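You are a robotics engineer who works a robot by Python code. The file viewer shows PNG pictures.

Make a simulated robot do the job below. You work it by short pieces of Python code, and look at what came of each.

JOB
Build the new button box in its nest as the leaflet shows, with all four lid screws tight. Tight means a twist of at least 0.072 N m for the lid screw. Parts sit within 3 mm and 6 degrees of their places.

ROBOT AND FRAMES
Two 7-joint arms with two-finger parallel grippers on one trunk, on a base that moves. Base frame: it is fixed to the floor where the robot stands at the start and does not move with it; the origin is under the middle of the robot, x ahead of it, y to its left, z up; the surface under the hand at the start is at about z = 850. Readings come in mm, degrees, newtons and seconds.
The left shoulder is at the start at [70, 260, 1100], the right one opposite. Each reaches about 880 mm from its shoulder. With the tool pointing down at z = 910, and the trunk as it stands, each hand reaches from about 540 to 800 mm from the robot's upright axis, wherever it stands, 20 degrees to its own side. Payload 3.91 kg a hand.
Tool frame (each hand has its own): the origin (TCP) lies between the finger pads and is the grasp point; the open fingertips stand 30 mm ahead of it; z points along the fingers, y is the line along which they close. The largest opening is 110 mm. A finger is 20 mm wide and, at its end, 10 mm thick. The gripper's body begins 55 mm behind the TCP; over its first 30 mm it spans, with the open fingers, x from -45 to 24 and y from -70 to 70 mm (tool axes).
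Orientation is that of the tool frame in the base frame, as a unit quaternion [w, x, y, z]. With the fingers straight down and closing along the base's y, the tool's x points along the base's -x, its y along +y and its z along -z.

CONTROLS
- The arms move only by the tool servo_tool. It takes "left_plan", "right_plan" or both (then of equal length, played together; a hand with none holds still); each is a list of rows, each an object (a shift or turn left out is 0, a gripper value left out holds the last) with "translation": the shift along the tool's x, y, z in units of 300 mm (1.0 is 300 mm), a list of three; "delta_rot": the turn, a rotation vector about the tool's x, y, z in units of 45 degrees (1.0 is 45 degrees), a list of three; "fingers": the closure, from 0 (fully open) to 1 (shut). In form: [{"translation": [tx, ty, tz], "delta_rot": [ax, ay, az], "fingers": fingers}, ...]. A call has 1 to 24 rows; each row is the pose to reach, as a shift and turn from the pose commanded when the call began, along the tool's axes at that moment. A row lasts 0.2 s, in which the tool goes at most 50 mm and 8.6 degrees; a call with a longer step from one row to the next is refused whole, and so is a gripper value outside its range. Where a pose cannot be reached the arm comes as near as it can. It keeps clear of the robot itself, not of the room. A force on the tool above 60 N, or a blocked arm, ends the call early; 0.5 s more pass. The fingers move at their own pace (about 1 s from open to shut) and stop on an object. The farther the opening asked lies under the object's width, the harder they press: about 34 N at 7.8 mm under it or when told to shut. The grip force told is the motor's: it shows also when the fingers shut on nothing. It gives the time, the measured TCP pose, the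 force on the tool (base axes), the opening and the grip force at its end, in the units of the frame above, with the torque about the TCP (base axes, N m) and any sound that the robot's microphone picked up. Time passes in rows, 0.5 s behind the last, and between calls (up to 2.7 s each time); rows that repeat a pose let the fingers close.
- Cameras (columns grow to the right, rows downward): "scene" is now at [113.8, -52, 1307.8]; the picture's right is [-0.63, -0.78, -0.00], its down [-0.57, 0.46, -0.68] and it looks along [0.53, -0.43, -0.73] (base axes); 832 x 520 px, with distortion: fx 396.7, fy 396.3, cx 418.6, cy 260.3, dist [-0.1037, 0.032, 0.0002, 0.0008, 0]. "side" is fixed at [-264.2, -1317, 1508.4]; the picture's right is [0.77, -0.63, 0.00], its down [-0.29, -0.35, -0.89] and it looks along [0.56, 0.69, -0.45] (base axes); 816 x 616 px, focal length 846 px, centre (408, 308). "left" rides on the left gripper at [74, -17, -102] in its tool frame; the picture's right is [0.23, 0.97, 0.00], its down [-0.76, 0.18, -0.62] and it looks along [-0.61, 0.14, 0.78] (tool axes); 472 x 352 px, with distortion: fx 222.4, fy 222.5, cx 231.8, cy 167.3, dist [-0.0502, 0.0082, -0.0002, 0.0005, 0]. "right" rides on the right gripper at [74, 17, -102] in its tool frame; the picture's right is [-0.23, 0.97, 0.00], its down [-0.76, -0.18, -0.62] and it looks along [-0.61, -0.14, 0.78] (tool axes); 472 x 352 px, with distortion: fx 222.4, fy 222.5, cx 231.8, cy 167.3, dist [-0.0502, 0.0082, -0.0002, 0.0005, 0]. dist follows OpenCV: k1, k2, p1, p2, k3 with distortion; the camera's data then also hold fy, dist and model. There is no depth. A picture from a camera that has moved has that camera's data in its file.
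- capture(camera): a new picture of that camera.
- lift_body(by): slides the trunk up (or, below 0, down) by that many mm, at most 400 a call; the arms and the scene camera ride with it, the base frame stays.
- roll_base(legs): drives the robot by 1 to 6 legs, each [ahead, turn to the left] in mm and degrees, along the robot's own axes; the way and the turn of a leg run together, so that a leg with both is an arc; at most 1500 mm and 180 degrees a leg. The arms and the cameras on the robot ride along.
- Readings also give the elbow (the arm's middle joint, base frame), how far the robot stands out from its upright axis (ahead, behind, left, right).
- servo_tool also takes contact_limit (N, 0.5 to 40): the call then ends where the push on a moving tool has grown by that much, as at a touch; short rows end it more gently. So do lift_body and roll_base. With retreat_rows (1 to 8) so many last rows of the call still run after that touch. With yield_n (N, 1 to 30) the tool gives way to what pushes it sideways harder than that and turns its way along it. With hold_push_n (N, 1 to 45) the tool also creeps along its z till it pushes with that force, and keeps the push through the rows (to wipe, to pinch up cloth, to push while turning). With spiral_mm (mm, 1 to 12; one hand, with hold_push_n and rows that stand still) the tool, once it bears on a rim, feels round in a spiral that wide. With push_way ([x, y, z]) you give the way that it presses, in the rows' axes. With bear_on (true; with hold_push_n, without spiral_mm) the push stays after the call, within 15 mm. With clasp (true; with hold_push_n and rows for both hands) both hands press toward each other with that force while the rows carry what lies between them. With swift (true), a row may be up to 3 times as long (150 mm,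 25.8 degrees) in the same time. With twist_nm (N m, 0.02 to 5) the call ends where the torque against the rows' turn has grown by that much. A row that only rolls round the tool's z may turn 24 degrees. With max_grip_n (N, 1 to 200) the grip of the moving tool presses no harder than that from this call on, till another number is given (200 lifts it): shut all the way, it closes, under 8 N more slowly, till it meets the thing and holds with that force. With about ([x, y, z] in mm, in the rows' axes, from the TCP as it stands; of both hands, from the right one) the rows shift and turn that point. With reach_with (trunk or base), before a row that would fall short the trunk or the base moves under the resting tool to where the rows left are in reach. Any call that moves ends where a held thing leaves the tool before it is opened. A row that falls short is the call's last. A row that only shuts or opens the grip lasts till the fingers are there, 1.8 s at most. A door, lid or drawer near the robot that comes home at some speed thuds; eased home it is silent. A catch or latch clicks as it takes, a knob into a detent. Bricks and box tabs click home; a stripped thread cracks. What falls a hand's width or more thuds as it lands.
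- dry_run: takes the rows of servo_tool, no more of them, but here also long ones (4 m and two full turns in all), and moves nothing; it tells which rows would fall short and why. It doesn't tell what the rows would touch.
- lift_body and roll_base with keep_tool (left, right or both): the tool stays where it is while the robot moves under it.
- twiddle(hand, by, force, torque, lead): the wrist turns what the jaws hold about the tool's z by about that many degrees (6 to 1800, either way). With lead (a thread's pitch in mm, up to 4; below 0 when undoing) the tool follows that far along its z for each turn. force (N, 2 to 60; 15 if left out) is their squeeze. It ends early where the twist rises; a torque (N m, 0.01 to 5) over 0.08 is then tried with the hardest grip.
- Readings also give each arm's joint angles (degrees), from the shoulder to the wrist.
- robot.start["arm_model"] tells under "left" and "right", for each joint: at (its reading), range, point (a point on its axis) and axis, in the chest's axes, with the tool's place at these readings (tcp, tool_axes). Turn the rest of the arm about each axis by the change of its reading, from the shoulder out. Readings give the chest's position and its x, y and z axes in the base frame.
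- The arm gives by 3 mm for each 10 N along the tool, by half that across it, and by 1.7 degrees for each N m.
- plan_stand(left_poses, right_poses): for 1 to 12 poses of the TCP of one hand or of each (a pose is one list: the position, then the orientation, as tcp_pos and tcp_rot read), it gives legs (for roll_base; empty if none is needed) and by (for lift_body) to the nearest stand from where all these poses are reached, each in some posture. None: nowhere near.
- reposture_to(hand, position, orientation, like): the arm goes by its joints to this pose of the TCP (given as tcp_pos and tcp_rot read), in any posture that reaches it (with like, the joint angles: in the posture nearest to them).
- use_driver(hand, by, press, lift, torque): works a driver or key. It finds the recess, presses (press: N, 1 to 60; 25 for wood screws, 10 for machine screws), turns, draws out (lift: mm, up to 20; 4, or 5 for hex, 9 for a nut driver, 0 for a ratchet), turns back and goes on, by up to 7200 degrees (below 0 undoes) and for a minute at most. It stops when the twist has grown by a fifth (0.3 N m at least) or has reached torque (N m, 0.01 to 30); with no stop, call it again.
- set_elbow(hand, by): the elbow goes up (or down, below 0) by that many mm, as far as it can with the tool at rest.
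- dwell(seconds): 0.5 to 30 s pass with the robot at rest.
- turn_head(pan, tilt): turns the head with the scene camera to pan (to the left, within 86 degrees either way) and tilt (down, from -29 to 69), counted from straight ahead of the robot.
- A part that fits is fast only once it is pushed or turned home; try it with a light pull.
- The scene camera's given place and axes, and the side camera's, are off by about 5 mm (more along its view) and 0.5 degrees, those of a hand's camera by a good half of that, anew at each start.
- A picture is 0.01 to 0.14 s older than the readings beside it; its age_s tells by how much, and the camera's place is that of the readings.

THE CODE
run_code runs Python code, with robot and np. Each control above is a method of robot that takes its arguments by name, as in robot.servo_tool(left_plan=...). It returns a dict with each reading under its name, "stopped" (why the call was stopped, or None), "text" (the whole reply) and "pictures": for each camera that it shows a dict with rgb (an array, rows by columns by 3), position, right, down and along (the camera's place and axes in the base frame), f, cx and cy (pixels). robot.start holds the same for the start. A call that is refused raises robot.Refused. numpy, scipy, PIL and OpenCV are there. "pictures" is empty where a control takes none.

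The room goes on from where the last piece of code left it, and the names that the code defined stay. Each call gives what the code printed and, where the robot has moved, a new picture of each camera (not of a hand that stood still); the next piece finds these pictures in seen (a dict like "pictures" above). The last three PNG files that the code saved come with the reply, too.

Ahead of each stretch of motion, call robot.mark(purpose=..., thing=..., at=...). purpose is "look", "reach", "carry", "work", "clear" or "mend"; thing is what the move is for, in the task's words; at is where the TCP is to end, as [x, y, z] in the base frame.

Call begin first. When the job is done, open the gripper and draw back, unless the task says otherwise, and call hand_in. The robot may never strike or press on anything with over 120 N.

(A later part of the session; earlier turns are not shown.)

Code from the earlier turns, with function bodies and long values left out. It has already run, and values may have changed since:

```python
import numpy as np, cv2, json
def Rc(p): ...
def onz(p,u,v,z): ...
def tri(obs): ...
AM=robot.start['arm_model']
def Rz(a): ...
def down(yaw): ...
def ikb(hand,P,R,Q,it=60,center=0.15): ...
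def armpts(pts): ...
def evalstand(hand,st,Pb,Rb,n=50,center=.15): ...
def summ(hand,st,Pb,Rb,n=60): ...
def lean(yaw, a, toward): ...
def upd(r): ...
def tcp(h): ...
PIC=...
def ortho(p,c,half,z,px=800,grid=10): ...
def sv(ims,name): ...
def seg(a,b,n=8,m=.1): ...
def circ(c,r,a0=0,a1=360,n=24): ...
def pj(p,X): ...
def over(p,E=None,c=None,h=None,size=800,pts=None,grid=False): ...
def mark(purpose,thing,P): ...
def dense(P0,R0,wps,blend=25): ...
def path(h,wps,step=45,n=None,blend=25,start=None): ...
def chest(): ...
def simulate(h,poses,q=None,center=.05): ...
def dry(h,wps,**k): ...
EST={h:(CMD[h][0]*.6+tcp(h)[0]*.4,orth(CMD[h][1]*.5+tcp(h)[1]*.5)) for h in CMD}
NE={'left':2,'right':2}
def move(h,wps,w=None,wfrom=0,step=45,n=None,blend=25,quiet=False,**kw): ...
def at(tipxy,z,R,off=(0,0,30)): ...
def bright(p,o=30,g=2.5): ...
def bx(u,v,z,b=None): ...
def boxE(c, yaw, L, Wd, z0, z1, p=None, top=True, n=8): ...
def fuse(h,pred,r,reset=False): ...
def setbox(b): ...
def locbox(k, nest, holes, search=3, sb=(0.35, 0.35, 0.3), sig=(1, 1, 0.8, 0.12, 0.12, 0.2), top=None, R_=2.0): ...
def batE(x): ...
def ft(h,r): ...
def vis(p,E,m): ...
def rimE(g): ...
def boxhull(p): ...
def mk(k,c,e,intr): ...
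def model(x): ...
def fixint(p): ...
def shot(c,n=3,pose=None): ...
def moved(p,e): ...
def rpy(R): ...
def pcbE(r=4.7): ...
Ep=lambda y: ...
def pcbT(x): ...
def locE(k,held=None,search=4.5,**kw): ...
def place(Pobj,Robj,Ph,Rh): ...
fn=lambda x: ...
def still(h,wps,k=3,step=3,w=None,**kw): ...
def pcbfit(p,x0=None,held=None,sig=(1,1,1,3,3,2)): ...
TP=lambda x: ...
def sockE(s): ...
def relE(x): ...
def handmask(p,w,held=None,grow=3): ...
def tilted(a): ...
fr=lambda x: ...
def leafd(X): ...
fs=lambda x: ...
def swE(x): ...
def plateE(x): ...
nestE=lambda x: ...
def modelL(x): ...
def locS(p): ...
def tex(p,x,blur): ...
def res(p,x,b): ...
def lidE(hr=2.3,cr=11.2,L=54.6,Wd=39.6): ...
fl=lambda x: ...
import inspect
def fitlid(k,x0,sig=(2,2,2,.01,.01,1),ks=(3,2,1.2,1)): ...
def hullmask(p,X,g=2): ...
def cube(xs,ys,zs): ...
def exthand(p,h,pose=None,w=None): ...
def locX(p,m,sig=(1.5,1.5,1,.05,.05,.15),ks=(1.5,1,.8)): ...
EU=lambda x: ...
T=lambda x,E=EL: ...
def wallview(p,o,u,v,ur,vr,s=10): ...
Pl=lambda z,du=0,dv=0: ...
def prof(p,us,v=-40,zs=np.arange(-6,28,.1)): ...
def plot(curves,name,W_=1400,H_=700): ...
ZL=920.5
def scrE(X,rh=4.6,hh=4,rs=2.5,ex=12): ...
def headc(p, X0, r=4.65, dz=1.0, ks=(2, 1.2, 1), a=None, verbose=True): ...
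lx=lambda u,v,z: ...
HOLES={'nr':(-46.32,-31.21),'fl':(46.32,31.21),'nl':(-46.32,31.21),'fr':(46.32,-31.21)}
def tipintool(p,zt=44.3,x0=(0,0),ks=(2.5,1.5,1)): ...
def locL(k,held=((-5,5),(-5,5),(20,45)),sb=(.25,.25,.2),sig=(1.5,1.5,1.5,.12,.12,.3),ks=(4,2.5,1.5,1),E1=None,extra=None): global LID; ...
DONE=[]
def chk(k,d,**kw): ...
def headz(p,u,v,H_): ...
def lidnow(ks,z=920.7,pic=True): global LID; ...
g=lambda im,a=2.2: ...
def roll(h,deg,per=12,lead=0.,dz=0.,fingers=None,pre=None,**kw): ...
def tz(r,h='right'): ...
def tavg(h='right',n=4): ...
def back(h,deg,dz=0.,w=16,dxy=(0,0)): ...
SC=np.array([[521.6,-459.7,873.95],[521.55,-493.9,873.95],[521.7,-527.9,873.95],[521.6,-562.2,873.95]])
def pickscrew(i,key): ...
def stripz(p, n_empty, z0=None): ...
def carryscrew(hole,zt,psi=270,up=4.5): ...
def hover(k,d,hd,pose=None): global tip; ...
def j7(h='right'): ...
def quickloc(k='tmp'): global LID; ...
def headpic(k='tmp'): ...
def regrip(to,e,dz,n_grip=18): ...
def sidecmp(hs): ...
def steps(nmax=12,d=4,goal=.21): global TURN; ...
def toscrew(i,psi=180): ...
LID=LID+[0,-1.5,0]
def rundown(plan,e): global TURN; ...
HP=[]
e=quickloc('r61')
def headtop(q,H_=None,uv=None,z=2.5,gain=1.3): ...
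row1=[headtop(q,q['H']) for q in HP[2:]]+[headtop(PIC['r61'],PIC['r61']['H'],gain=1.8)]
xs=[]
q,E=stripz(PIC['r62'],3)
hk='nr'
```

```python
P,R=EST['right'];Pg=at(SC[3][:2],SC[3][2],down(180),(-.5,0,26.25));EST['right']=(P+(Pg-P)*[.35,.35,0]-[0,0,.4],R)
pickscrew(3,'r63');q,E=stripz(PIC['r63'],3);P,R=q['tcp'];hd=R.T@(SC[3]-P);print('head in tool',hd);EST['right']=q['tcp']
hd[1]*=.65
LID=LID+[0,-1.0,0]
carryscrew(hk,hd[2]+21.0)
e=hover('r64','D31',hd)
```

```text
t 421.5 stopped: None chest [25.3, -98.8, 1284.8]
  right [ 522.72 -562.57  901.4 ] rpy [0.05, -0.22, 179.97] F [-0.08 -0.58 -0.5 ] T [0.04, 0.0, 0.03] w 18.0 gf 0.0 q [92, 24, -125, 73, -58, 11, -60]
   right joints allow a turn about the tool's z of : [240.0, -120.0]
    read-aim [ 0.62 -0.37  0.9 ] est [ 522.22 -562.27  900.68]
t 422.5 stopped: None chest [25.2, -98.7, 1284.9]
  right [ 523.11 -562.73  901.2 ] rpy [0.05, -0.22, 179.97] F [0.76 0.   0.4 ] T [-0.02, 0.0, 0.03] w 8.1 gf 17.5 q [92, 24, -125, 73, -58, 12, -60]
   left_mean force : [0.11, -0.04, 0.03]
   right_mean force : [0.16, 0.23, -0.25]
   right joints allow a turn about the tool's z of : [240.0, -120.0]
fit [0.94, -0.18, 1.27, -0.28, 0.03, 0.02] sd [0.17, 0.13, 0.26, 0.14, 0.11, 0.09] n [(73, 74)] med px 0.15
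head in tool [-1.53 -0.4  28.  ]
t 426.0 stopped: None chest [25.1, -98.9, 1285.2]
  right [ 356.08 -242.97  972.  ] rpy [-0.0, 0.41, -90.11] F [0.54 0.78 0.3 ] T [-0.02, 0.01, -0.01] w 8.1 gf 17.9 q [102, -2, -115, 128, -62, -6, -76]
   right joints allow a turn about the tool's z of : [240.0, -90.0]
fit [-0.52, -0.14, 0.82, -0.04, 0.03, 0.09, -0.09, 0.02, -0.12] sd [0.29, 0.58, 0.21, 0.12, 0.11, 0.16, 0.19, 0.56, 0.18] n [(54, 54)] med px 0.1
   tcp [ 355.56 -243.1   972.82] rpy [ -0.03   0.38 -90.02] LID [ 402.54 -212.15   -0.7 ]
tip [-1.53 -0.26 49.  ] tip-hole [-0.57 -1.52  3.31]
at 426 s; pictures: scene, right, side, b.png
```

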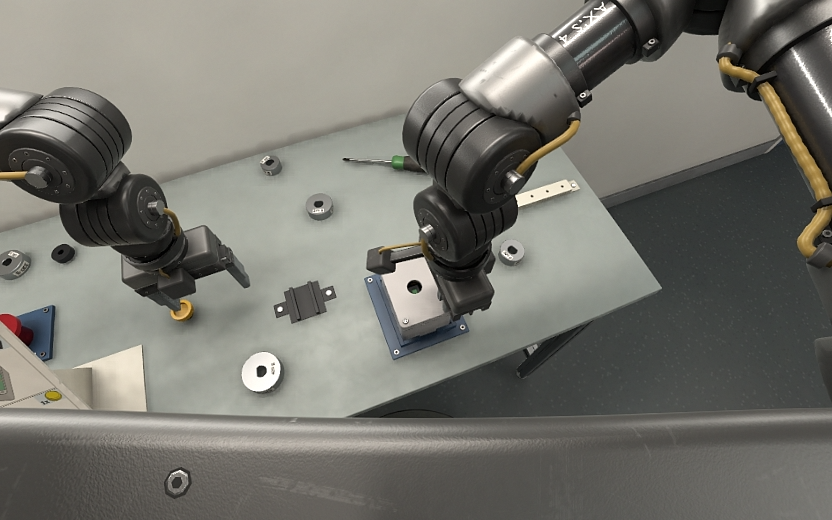

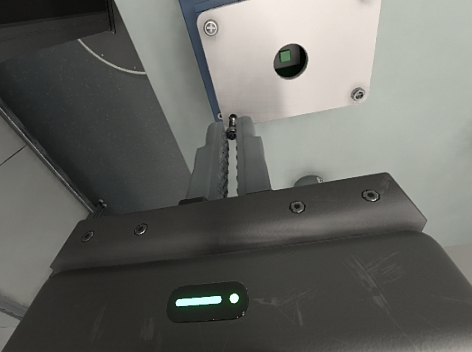

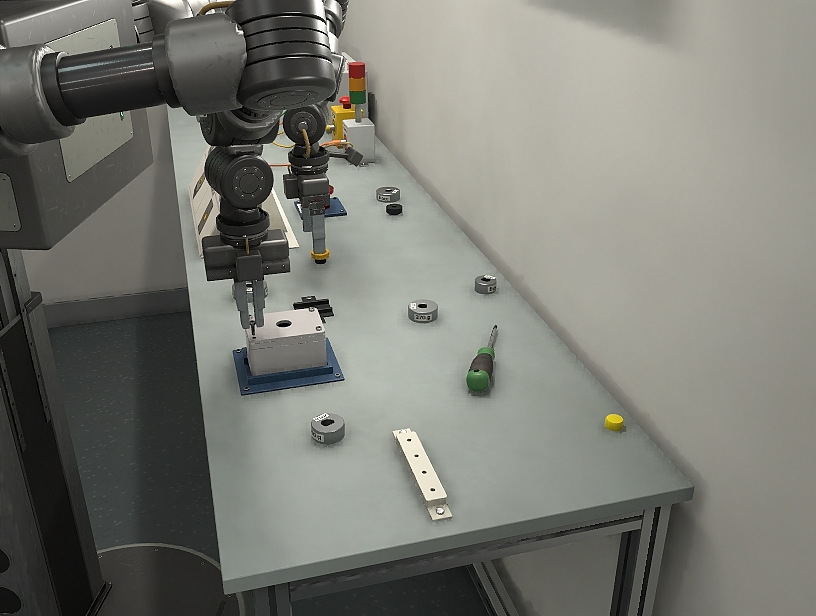

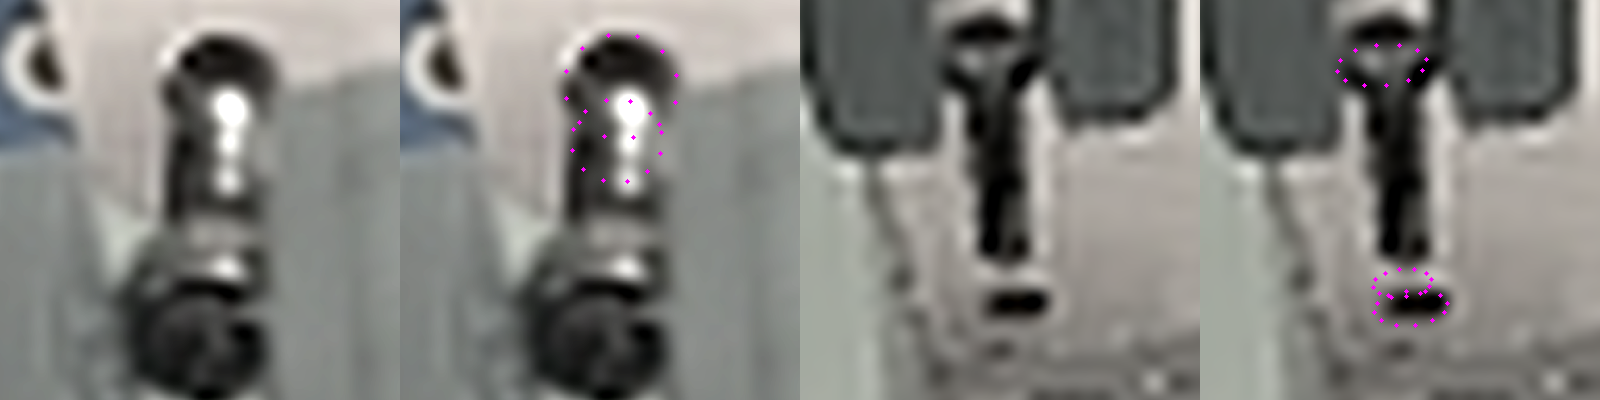

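```python
P,R=EST['right'];Rt=R
r=move('right',[(P+[.4,.45,-2.5],Rt),(P+[.4,.45,-21],Rt)],step=3.6,blend=1,contact_limit=3)
e=chk('r65','D32',sb=(.6,.6,.5))
```

```text
t 428.2 stopped: stopped in row 7 (right hand): the force on the tool changed by as much as was asked; the commanded pose now lies on the row's line, as far along as the tool got chest [25.2, -98.6, 1285.2]
  right [ 355.87 -242.73  953.4 ] rpy [-0.16, 0.38, -90.27] F [-0.14 -0.17  0.1 ] T [0.0, 0.0, 0.0] w 8.1 gf 18.2 q [99, -2, -117, 126, -62, -8, -77]
   right joints allow a turn about the tool's z of : [250.0, -90.0]
   stopped in row 7 (right hand) : the force on the tool changed by as much as was asked; the commanded pose now lies on the row's line, as far along as the tool got
    read-aim [-0.09 -0.08  1.58] est [ 355.87 -242.73  953.4 ]
fit [-0.08, -0.0, 0.44, 0.01, 0.02, 0.04, -0.24, 0.0, 0.03] sd [0.25, 0.57, 0.18, 0.11, 0.1, 0.16, 0.18, 0.56, 0.19] n [(51, 52)] med px 0.1
   tcp [ 355.79 -242.73  953.84] rpy [ -0.18   0.39 -90.23] LID [ 402.3  -212.15   -0.67]
hole in tool [-0.3  -0.06 33.34]
at 428 s; pictures: scene, right, side, b.png
```

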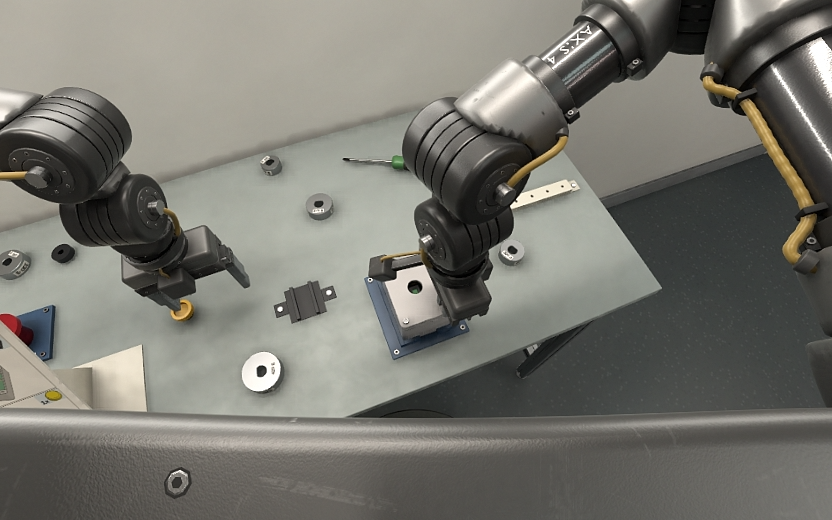

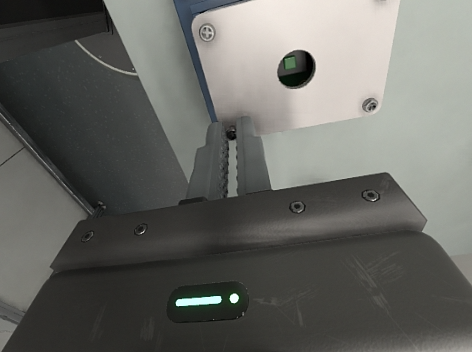

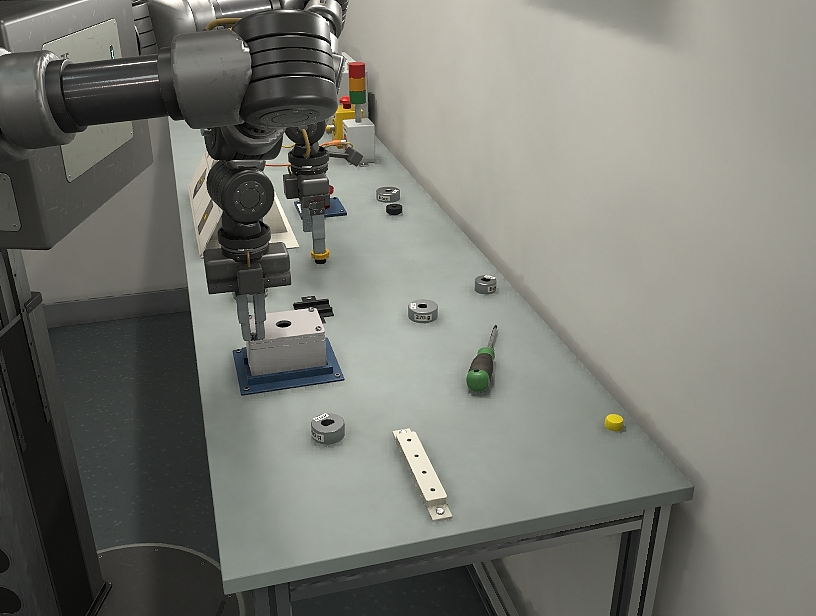

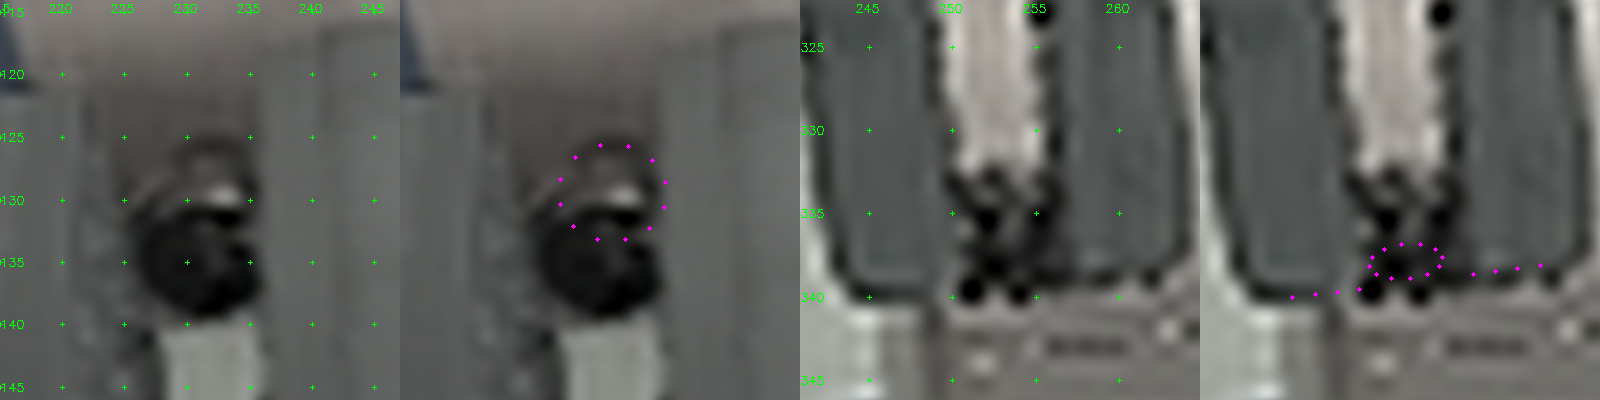

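```python
mark('work','lid screw',EST['right'][0]);TURN=0;HP=[]
a=j7();r=roll('right',150-a,per=19,lead=.8,dz=.3);TURN+=j7()-a;e=quickloc();PIC['tmp']['H']=lx(*HOLES[hk],ZL);HP.append(PIC['tmp'])
e=rundown([(33.2,.6),(33.0,.5),(32.9,.4),(32.8,.3)],e)
```

```text
t 431.0 stopped: None chest [25.3, -98.6, 1285.0]
  right [ 356.19 -241.72  952.6 ] rpy [0.09, -0.13, 42.74] F [0.29 0.34 1.4 ] T [0.06, 0.04, -0.03] w 8.1 gf 17.9 q [94, 0, -111, 126, -70, -9, 150]
   right joints allow a turn about the tool's z of : [20.0, -320.0]
   rolled 226.9 tz -0.03
   hole in tool [-0.44 -0.09 32.29] LID [ 403.06 -211.75   -0.94]
t 435.5 stopped: None chest [25.2, -98.5, 1285.3]
  right [ 355.94 -243.14  952.8 ] rpy [0.0, 0.0, -17.2] F [-0.9  -0.94  0.5 ] T [0.01, 0.0, -0.02] w 8.1 gf 23.3 q [101, -3, -119, 126, -60, -8, -149]
   right joints allow a turn about the tool's z of : [320.0, -20.0]
t 438.9 stopped: None chest [25.2, -98.6, 1284.4]
  right [ 356.91 -243.37  953.3 ] rpy [0.11, -0.02, 43.1] F [-0.8  -0.67  0.1 ] T [0.02, 0.07, 0.01] w 8.1 gf 23.1 q [95, 0, -112, 126, -70, -8, 149]
   right joints allow a turn about the tool's z of : [20.0, -320.0]
   rolled 298.5 tz 0.01
   hole in tool [-0.56 -0.08 32.21] LID [ 403.67 -212.34   -0.47]
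t 443.5 stopped: None chest [25.3, -98.4, 1286.4]
  right [ 357.06 -242.21  951.8 ] rpy [0.07, 0.15, -17.46] F [-1.22 -0.2   0.1 ] T [0.02, 0.0, -0.02] w 8.1 gf 23.2 q [100, -3, -118, 126, -60, -8, -150]
   right joints allow a turn about the tool's z of : [320.0, -20.0]
t 447.0 stopped: None chest [25.2, -99.9, 1283.2]
  right [ 356.08 -242.97  954.1 ] rpy [0.23, -0.04, 42.51] F [ 0.13  0.71 -0.3 ] T [0.0, 0.05, 0.0] w 8.1 gf 23.1 q [95, 0, -111, 126, -70, -8, 150]
   right joints allow a turn about the tool's z of : [20.0, -320.0]
   rolled 299.4 tz 0.0
   hole in tool [-1.41 -0.04 32.23] LID [ 403.73 -211.85   -0.7 ]
t 451.4 stopped: None chest [23.6, -98.2, 1285.0]
  right [ 356.12 -243.06  953.8 ] rpy [0.07, 0.15, -17.35] F [-0.72 -0.09  0.3 ] T [0.01, 0.04, -0.02] w 8.2 gf 23.7 q [100, -3, -118, 126, -60, -8, -149]
   right joints allow a turn about the tool's z of : [320.0, -20.0]
t 454.9 stopped: None chest [24.8, -99.0, 1285.1]
  right [ 356.75 -243.77  952.  ] rpy [0.06, -0.36, 42.74] F [-0.13 -0.71  0.4 ] T [-0.08, 0.02, -0.05] w 8.2 gf 23.8 q [94, 0, -112, 126, -70, -9, 150]
   right joints allow a turn about the tool's z of : [20.0, -320.0]
   rolled 299.0 tz -0.05
   hole in tool [-0.68  0.01 31.71] LID [ 403.68 -211.74   -0.79]
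t 459.3 stopped: None chest [24.7, -99.1, 1284.9]
  right [ 356.59 -241.87  954.3 ] rpy [0.07, 0.15, -17.56] F [-1.7  -0.85  0.7 ] T [0.0, -0.01, -0.03] w 7.6 gf 24.6 q [100, -3, -118, 126, -60, -8, -149]
   right joints allow a turn about the tool's z of : [320.0, -20.0]
t 462.8 stopped: None chest [24.3, -99.5, 1283.9]
  right [ 356.88 -243.82  952.9 ] rpy [0.23, -0.04, 43.21] F [0.06 0.35 0.3 ] T [0.05, -0.03, 0.03] w 7.6 gf 23.9 q [94, 0, -111, 126, -70, -8, 149]
   right joints allow a turn about the tool's z of : [20.0, -320.0]
   rolled 298.3 tz 0.03
   hole in tool [-0.89  0.03 32.23] LID [ 403.68 -212.09   -0.48]
TURN 1422.1
at 463 s; pictures: scene, right, side, c.png
```

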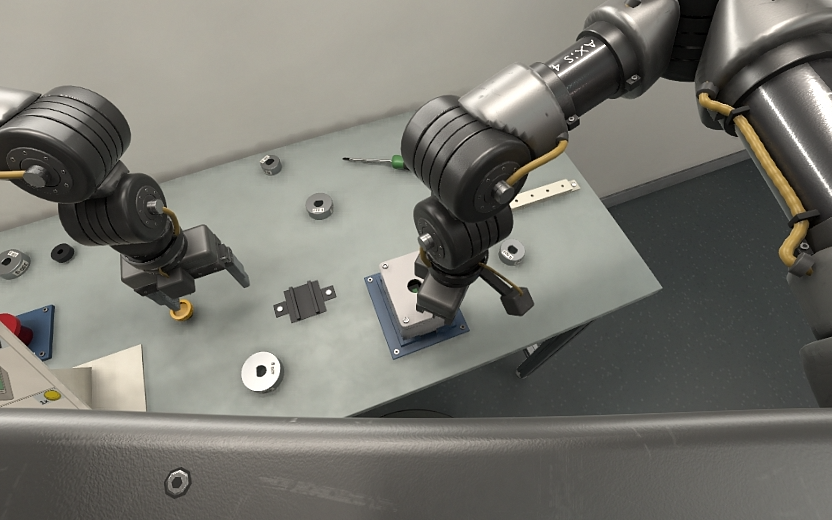

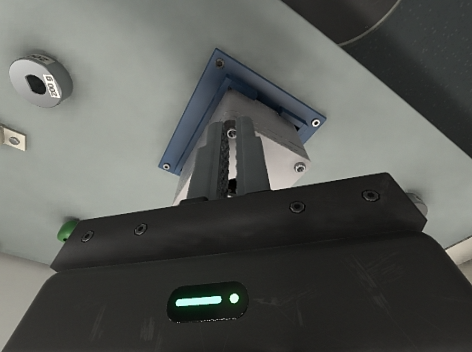

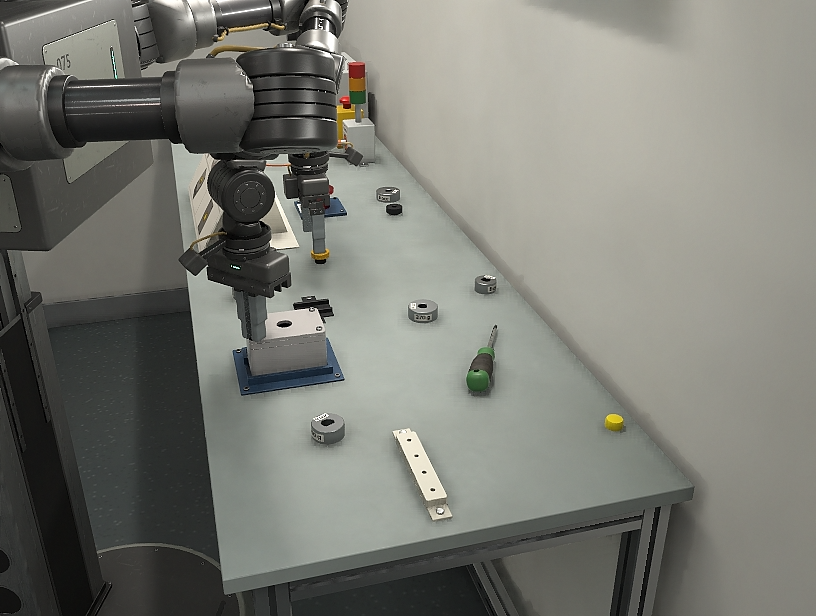

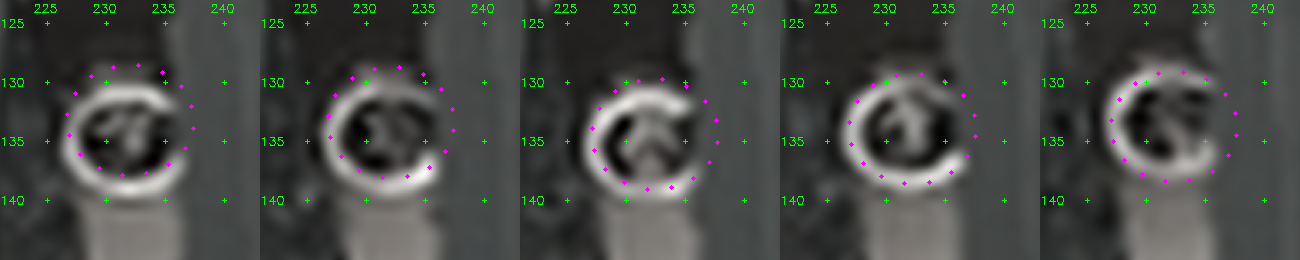

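```python
c=np.array([703,-277,862.])
PIC['S33']=shot('scene',6);PIC['D33']=dict(PIC['D10']);PIC['D33']['rgb']=shot('side',6)['rgb']
sv([over(PIC['S30'],None,pj(PIC['S30'],c[None])[0],56,1600,grid=True)[500:1100]],'a.png')
sv([over(PIC['D33'],None,pj(PIC['D33'],c[None])[0]+[0,3],42,900,grid=True)],'b.png')
sv([cv2.resize(np.asarray(PIC[k]['rgb'])[a:a+150,b:b+110],None,fx=3.6,fy=3.6,interpolation=cv2.INTER_LANCZOS4) for k,a,b in(('r39',85,0),('r57',85,362),('r29',50,362),('r43',85,0))],'c.png')
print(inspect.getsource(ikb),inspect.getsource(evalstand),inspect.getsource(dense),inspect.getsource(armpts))
```

```text
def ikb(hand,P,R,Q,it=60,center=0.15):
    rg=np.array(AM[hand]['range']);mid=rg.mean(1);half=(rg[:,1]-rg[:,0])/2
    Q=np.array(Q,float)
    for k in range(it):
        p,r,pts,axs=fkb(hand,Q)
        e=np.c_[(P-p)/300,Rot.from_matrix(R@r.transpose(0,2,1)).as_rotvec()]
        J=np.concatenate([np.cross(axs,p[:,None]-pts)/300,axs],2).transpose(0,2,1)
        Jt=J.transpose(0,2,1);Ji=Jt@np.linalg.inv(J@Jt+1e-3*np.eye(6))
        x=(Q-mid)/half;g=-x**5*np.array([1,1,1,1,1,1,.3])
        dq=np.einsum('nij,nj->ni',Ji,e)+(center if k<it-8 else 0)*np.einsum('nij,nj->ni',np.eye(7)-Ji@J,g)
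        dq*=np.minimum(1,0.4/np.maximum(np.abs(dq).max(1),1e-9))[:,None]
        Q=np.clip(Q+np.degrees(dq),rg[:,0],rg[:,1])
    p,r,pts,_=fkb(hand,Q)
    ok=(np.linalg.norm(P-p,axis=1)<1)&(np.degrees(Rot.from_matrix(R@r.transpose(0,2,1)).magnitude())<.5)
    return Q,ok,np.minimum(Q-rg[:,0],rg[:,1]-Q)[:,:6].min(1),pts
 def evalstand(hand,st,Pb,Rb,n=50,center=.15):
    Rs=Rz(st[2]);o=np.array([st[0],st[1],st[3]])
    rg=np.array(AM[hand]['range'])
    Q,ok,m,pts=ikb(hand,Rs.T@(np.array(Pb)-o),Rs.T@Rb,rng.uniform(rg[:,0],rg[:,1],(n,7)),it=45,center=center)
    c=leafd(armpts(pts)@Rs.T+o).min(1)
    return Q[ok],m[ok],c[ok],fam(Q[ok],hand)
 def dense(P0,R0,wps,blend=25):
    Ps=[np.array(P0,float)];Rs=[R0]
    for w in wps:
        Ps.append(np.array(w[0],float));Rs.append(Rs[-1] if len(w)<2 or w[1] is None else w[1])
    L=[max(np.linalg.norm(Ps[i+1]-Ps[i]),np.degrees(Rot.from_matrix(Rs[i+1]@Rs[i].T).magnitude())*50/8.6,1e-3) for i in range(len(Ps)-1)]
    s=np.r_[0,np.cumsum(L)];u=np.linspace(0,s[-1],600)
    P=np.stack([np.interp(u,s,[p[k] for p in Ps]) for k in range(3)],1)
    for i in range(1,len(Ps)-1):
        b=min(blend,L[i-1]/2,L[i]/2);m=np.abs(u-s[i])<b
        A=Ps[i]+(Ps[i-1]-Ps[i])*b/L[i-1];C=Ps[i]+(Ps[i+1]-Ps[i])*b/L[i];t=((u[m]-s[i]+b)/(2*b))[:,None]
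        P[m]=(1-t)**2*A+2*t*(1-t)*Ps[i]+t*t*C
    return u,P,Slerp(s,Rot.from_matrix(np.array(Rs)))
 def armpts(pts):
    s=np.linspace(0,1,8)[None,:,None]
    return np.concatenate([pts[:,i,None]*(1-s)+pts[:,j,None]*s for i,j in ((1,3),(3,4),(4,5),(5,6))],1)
at 463 s; pictures: a.png, b.png, c.png
```

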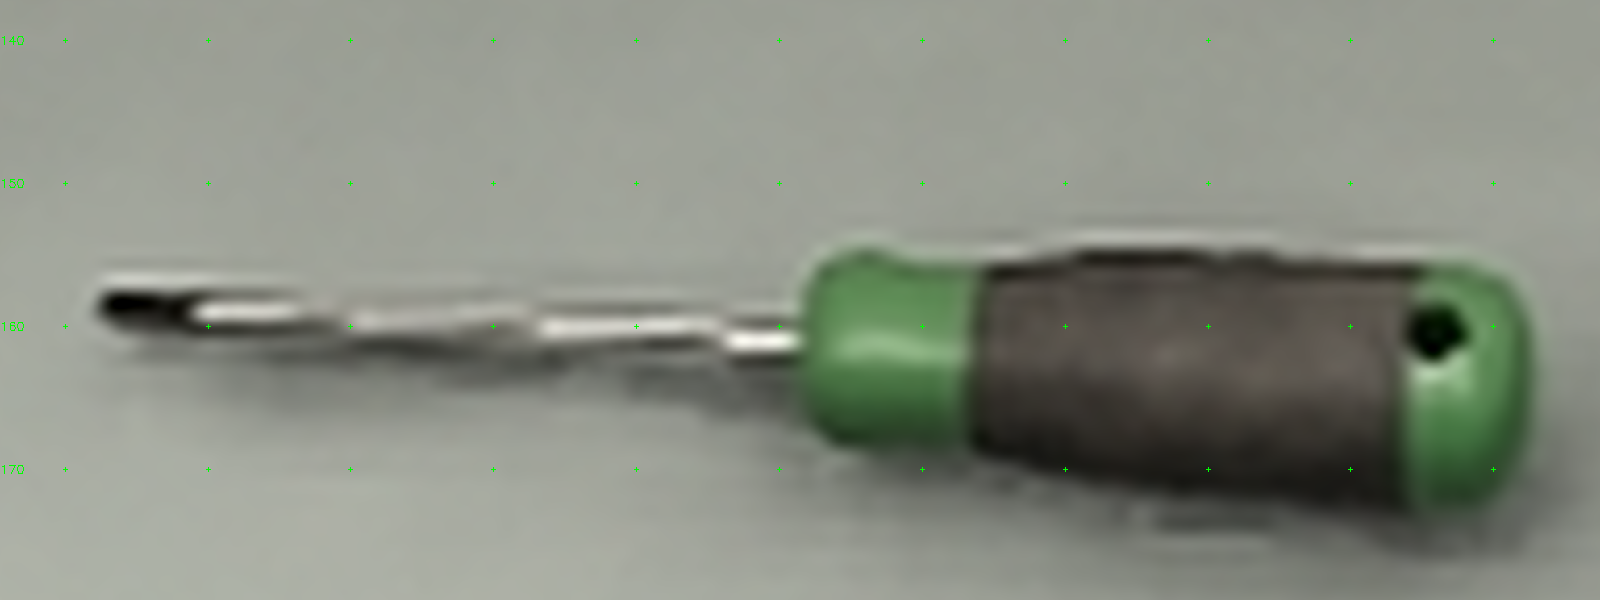

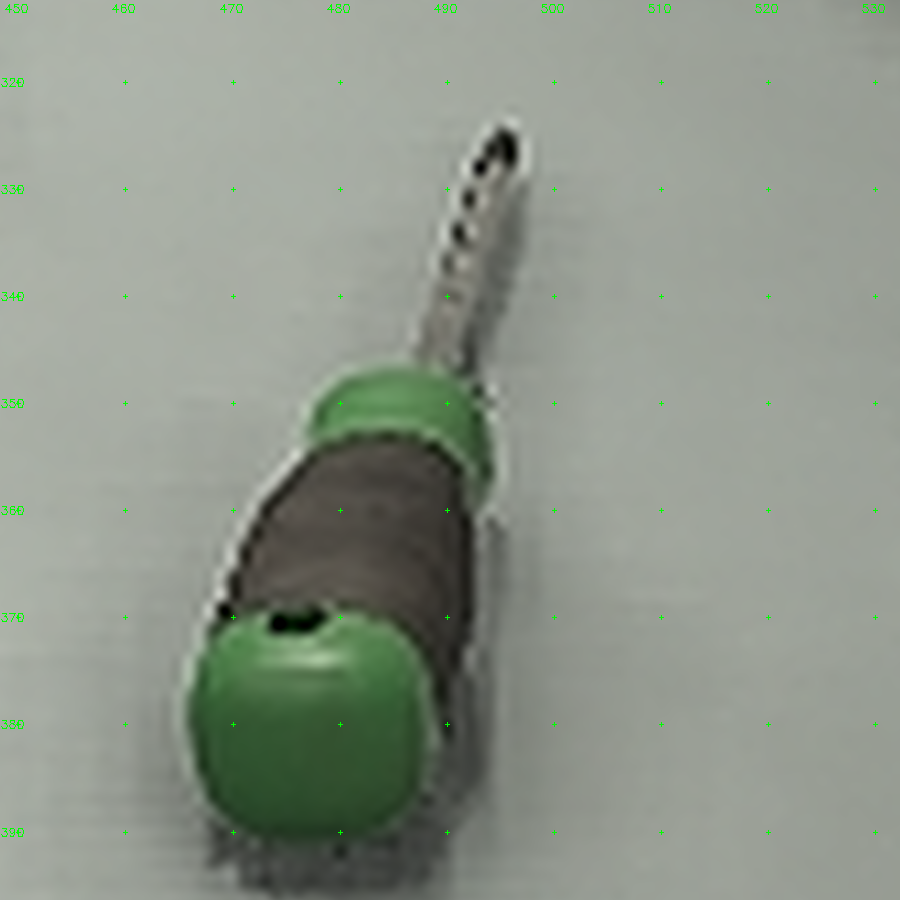

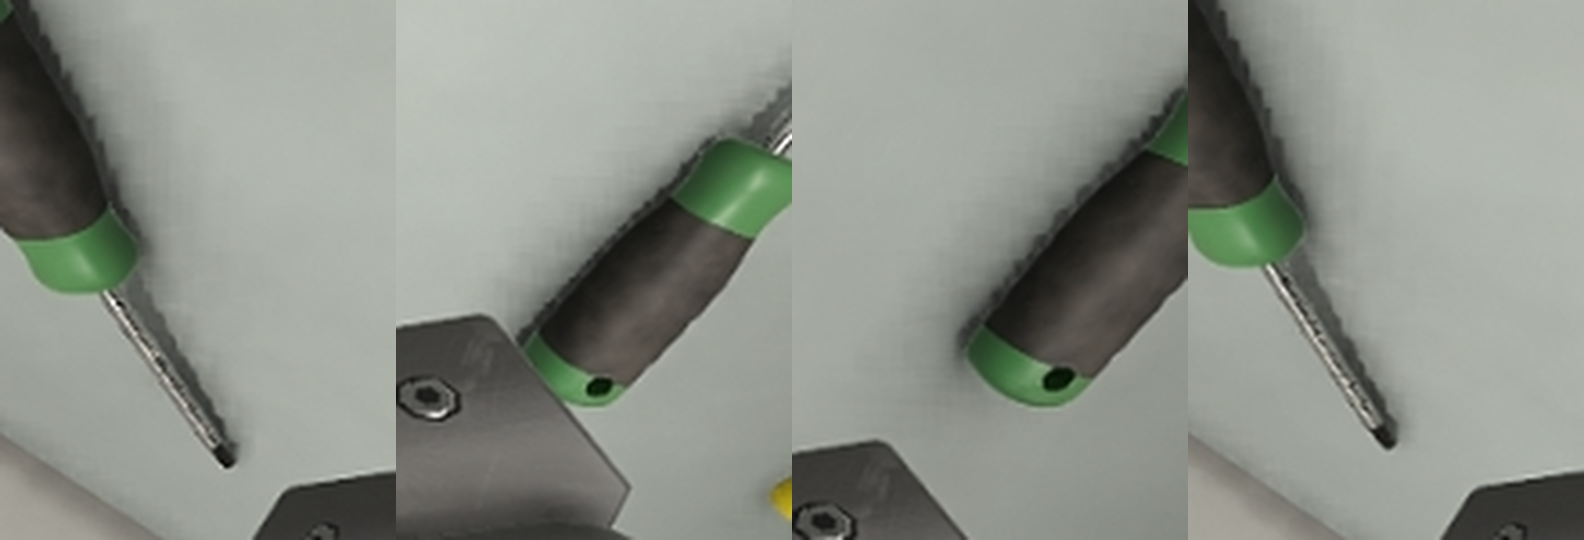

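```python
t3=lambda o:tri([(PIC[k],u,v) for k,u,v in o])
Tt=t3([('S30',342.3,158.3),('D33',495.5,324.3),('r39',63.7,214.2)]);Th=t3([('S30',435.9,160.3),('D33',475.9,370.3),('r29',435.4,154.8),('r57',417.9,192.0)])
Tr=t3([('S30',436.5,164.3),('D33',477.3,380.0)]);Tf=t3([('S30',395.5,161.4),('D33',485.9,355.0)])
print(Tt,Th,Tr,Tf,sep='\n');print(t3([('S30',342.3,158.3),('D33',495.5,324.3)]),t3([('S30',435.9,160.3),('D33',475.9,370.3)]))
a=Tt[0]-Tr[0];print(np.linalg.norm(a),np.degrees(np.arctan2(a[1],a[0])),np.degrees(np.arcsin(a[2]/np.linalg.norm(a))))
print('handle width',22.7*np.dot(Tr[0]-PIC['D33']['position'],Rc(PIC['D33'])[:,2])/846)
print(AM['right']['range'],chest())
```

```text
(array([ 746.3 , -184.92,  854.31]), array([1.39, 1.07, 1.74]))
(array([ 652.26, -350.57,  880.14]), array([0.78, 0.31, 1.72, 1.59]))
(array([ 653.97, -353.39,  865.1 ]), array([0.34, 0.34]))
(array([ 694.01, -282.24,  859.87]), array([0.15, 0.15]))
(array([ 746.42, -186.18,  854.55]), array([0.7, 0.7])) (array([ 652.2 , -350.65,  879.75]), array([0.49, 0.49]))
192.41091937537914 61.27468732905347 -3.2171667025103083
handle width 32.22886961142201
[[-66.0, 170.0], [-23.0, 147.0], [-147.0, 147.0], [2.0, 144.0], [-84.0, 84.0], [-115.0, 115.0], [-172.0, 172.0]] (array([  61.82,  -81.67, 1283.9 ]), array([[ 0.93,  0.36,  0.  ],
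       [-0.36,  0.93,  0.  ],
       [-0.  , -0.  ,  1.  ]]))
at 463 s; pictures: none, as the robot has not moved
```

```python
P,R=PIC['r62']['tcp'];pd=PIC['D30']
ims=[wallview(pd,P+R@[0,y,0],R[:,0],-R[:,2],(-100,120),(-40,240),3.3) for y in(0,20)]
sv(ims,'a.png')
```

```text
at 463 s; pictures: a.png
```

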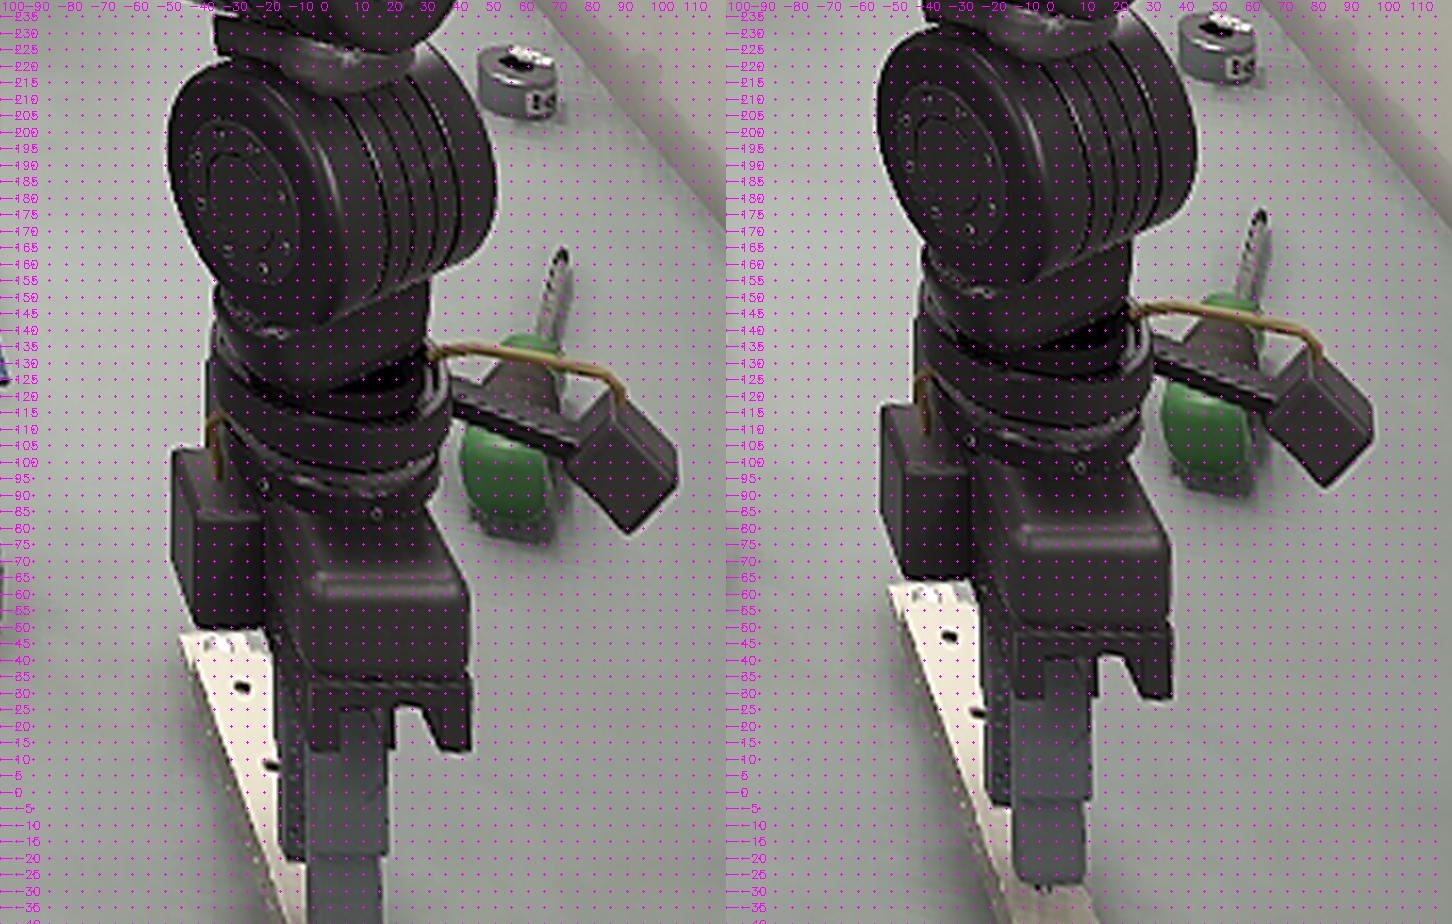

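```python
DT=np.array([746.4,-185.6,854.4]);DH=np.array([653.7,-352.6,865.1]);da=(DT-DH)/np.linalg.norm(DT-DH);DHD=np.degrees(np.arctan2(da[1],da[0]))
AL=25;Rp=lean(DHD+180,90-AL,DHD+180);Xc=DH+da*32;Pp=Xc-Rp@[0,0,23.5];print(DHD,Pp,Rp[:,2],Rp[:,0])
tipD=Rp.T@(DT-Pp);axD=Rp.T@da;BE=np.degrees(np.arctan2(axD[0],axD[2]));print(tipD,axD,BE)
o,_=chest()
for cz in(1284,1350,1420):
    st=(o[0],o[1],-21.2,cz);print(cz,'pick',summ('right',st,Pp,Rp))
    for k in('fl','nr'):
        s=''
        for ph in(150,120,90,60,30,0,330,300,270,240,210):
            R=lean(ph+180,BE,ph);Pu=lx(*HOLES[k],ZL+3)-R@tipD
            Q,ok,m,_=ikb('right',Rz(-21.2).T@(Pu-[o[0],o[1],cz]),Rz(-21.2).T@R,np.array([[95,0,-112,105,-67,0,(-ph+180)%360-180]],float))
            s+=f'{ph}:{m[0]:.0f}/{Q[0,6]:.0f} ' if ok[0] else f'{ph}:-- '
        print('  ',k,s)
```

```text
60.96579104151031 [ 658.87 -343.29  873.24] [ 0.44  0.79 -0.42] [0.21 0.37 0.91]
[ 59.14  -0.   171.42] [ 0.37 -0.    0.93] 21.793644480910807
1284 pick A39/199 a12/199 C13/199 
   fl 150:5/-129 120:0/-107 90:-- 60:-- 30:0/-42 0:8/-12 330:18/21 300:26/54 270:27/88 240:23/124 210:19/164 
   nr 150:2/-109 120:7/-87 90:7/-68 60:10/-48 30:16/-25 0:22/2 330:24/32 300:17/63 270:9/97 240:0/135 210:-- 
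1350 pick A20/199 C12/199 
   fl 150:2/-128 120:-- 90:-- 60:-- 30:-- 0:7/-13 330:18/18 300:25/50 270:27/84 240:24/120 210:20/161 
   nr 150:3/-106 120:2/-84 90:4/-66 60:7/-47 30:14/-24 0:21/1 330:23/29 300:19/59 270:10/91 240:2/130 210:-- 
1420 pick 
   fl 150:1/-129 120:-- 90:-- 60:-- 30:-- 0:6/-17 330:17/14 300:24/45 270:26/77 240:24/112 210:20/155 
   nr 150:0/-105 120:-- 90:1/-67 60:6/-48 30:12/-27 0:19/-3 330:22/24 300:23/52 270:15/83 240:7/121 210:3/171
at 463 s; pictures: none, as the robot has not moved
```

```python
regrip(-150,e,0.);a=j7();r=roll('right',140,per=16,lead=0);TURN+=j7()-a;e=quickloc('r66');H_=lx(*HOLES[hk],ZL)
sv([g(over(PIC['r66'],circ(H_+[0,0,4],3.7,n=16),np.array([232,134]),11,400),1.5)],'c.png')
P,R=tcp('right');Ppre=Pp-Rp[:,2]*25+[0,0,45]
wps=[(P+[0,0,25],R),(np.array([540,-370,990.]),lean(225,42,241)),(Ppre,Rp)]
dry('right',wps);q_pick=simulate('right',path('right',wps+[(Pp,Rp)]))
```

```text
t 467.0 stopped: None chest [23.6, -99.2, 1285.5]
  right [ 357.02 -242.88  952.6 ] rpy [0.24, 0.34, -17.82] F [-0.79 -0.45  0.9 ] T [0.03, 0.01, -0.03] w 7.9 gf 24.2 q [100, -2, -118, 126, -61, -8, -149]
   right joints allow a turn about the tool's z of : [320.0, -20.0]
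t 469.3 stopped: None chest [24.9, -98.9, 1283.8]
  right [ 356.59 -242.64  954.5 ] rpy [-0.23, -0.0, -157.52] F [-0.58  0.08  0.4 ] T [0.01, 0.0, 0.01] w 7.3 gf 24.2 q [98, -1, -115, 126, -65, -8, -10]
   right joints allow a turn about the tool's z of : [180.0, -160.0]
   rolled 139.5 tz 0.01
   hole in tool [-0.85 -0.18 33.65] LID [ 403.59 -212.08   -0.99]
right sim(ok,margin,leaf,j7) [(True, 16, 484, -9), (True, 19, 537, -32), (True, 27, 600, -62), (True, 40, 666, -88), (True, 50, 698, -107), (True, 49, 720, -122)] (True, 47, 725, -124) allok True minleaf 484 [  68.   24.  -95.   62.  -19.   33. -124.]
12 every row is in reach
right sim(ok,margin,leaf,j7) [(True, 16, 484, -9), (True, 18, 533, -30), (True, 26, 593, -59), (True, 38, 656, -84), (True, 50, 694, -104), (True, 51, 715, -119), (True, 41, 719, -127)] (True, 39, 717, -128) allok True minleaf 484 [  63.   16.  -96.   48.  -17.   38. -128.]
at 469 s; pictures: scene, right, side, c.png
```

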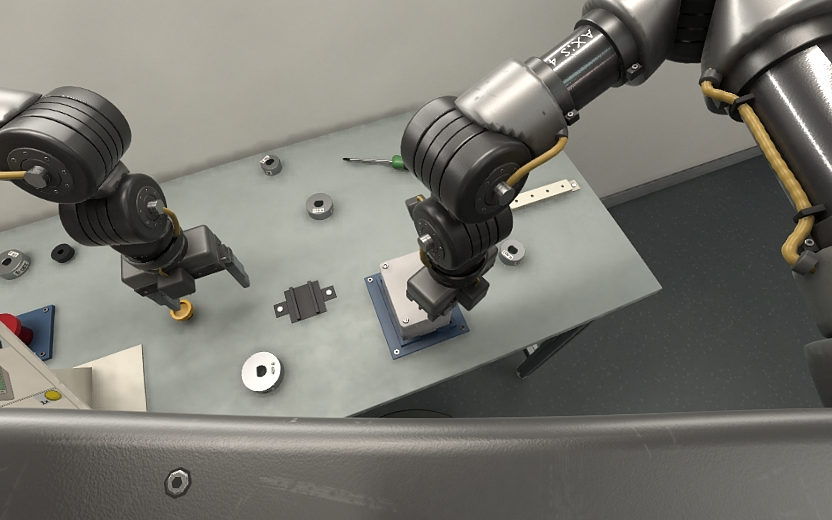

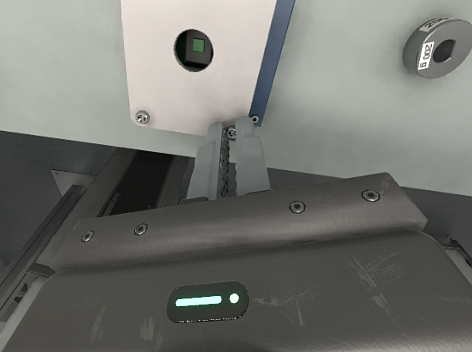

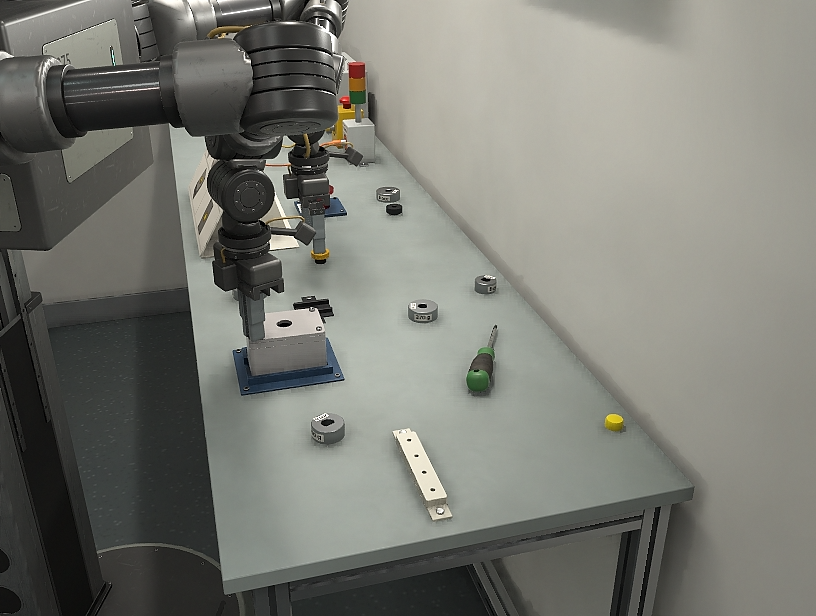

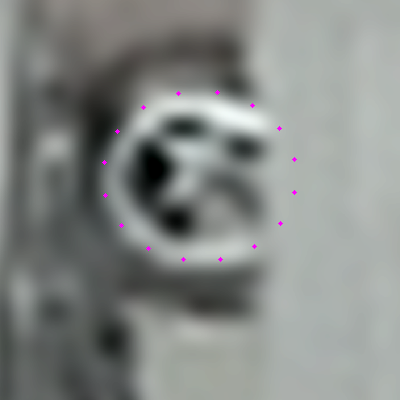

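```python
DONE.append('nr');EST['right']=tcp('right');NE['right']=1;P,R=EST['right']
mark('clear','lid screw',P+[0,0,25])
r=upd(robot.servo_tool(right_plan=[{'fingers':1-24/110}]));e=quickloc('r67');PIC['r67']['LID']=LID.copy()
mark('reach','screwdriver',Pp)
r=move('right',wps,w=52,wfrom=2,n=16,blend=18)
PIC['r68']=p=shot('right',5);PIC['S34']=shot('scene',4);PIC['D34']=dict(PIC['D10']);PIC['D34']['rgb']=shot('side',4)['rgb']
sv([over(p,seg(DH-da*14,DT,20,0),np.array([240,90]),100,900,pts=np.array([DH+[-1.4,2,15],DT]),grid=True)],'a.png')
```

```text
hole in tool [-1.32 -0.31 34.11] LID [ 403.49 -212.01   -0.82]
t 473.7 stopped: None chest [24.4, -99.3, 1288.1]
  right [ 646.37 -365.89  929.2 ] rpy [0.32, 65.02, -118.75] F [-0.2 -0.3  0.5] T [0.01, 0.01, -0.04] w 52.5 gf 0.1 q [71, 24, -105, 62, -7, 35, -116]
   right joints allow a turn about the tool's z of : [360.0, -90.0]
    read-aim [-1.5  -2.79  0.39] est [ 647.57 -363.66  928.89]
at 474 s; pictures: scene, right, side, a.png
```

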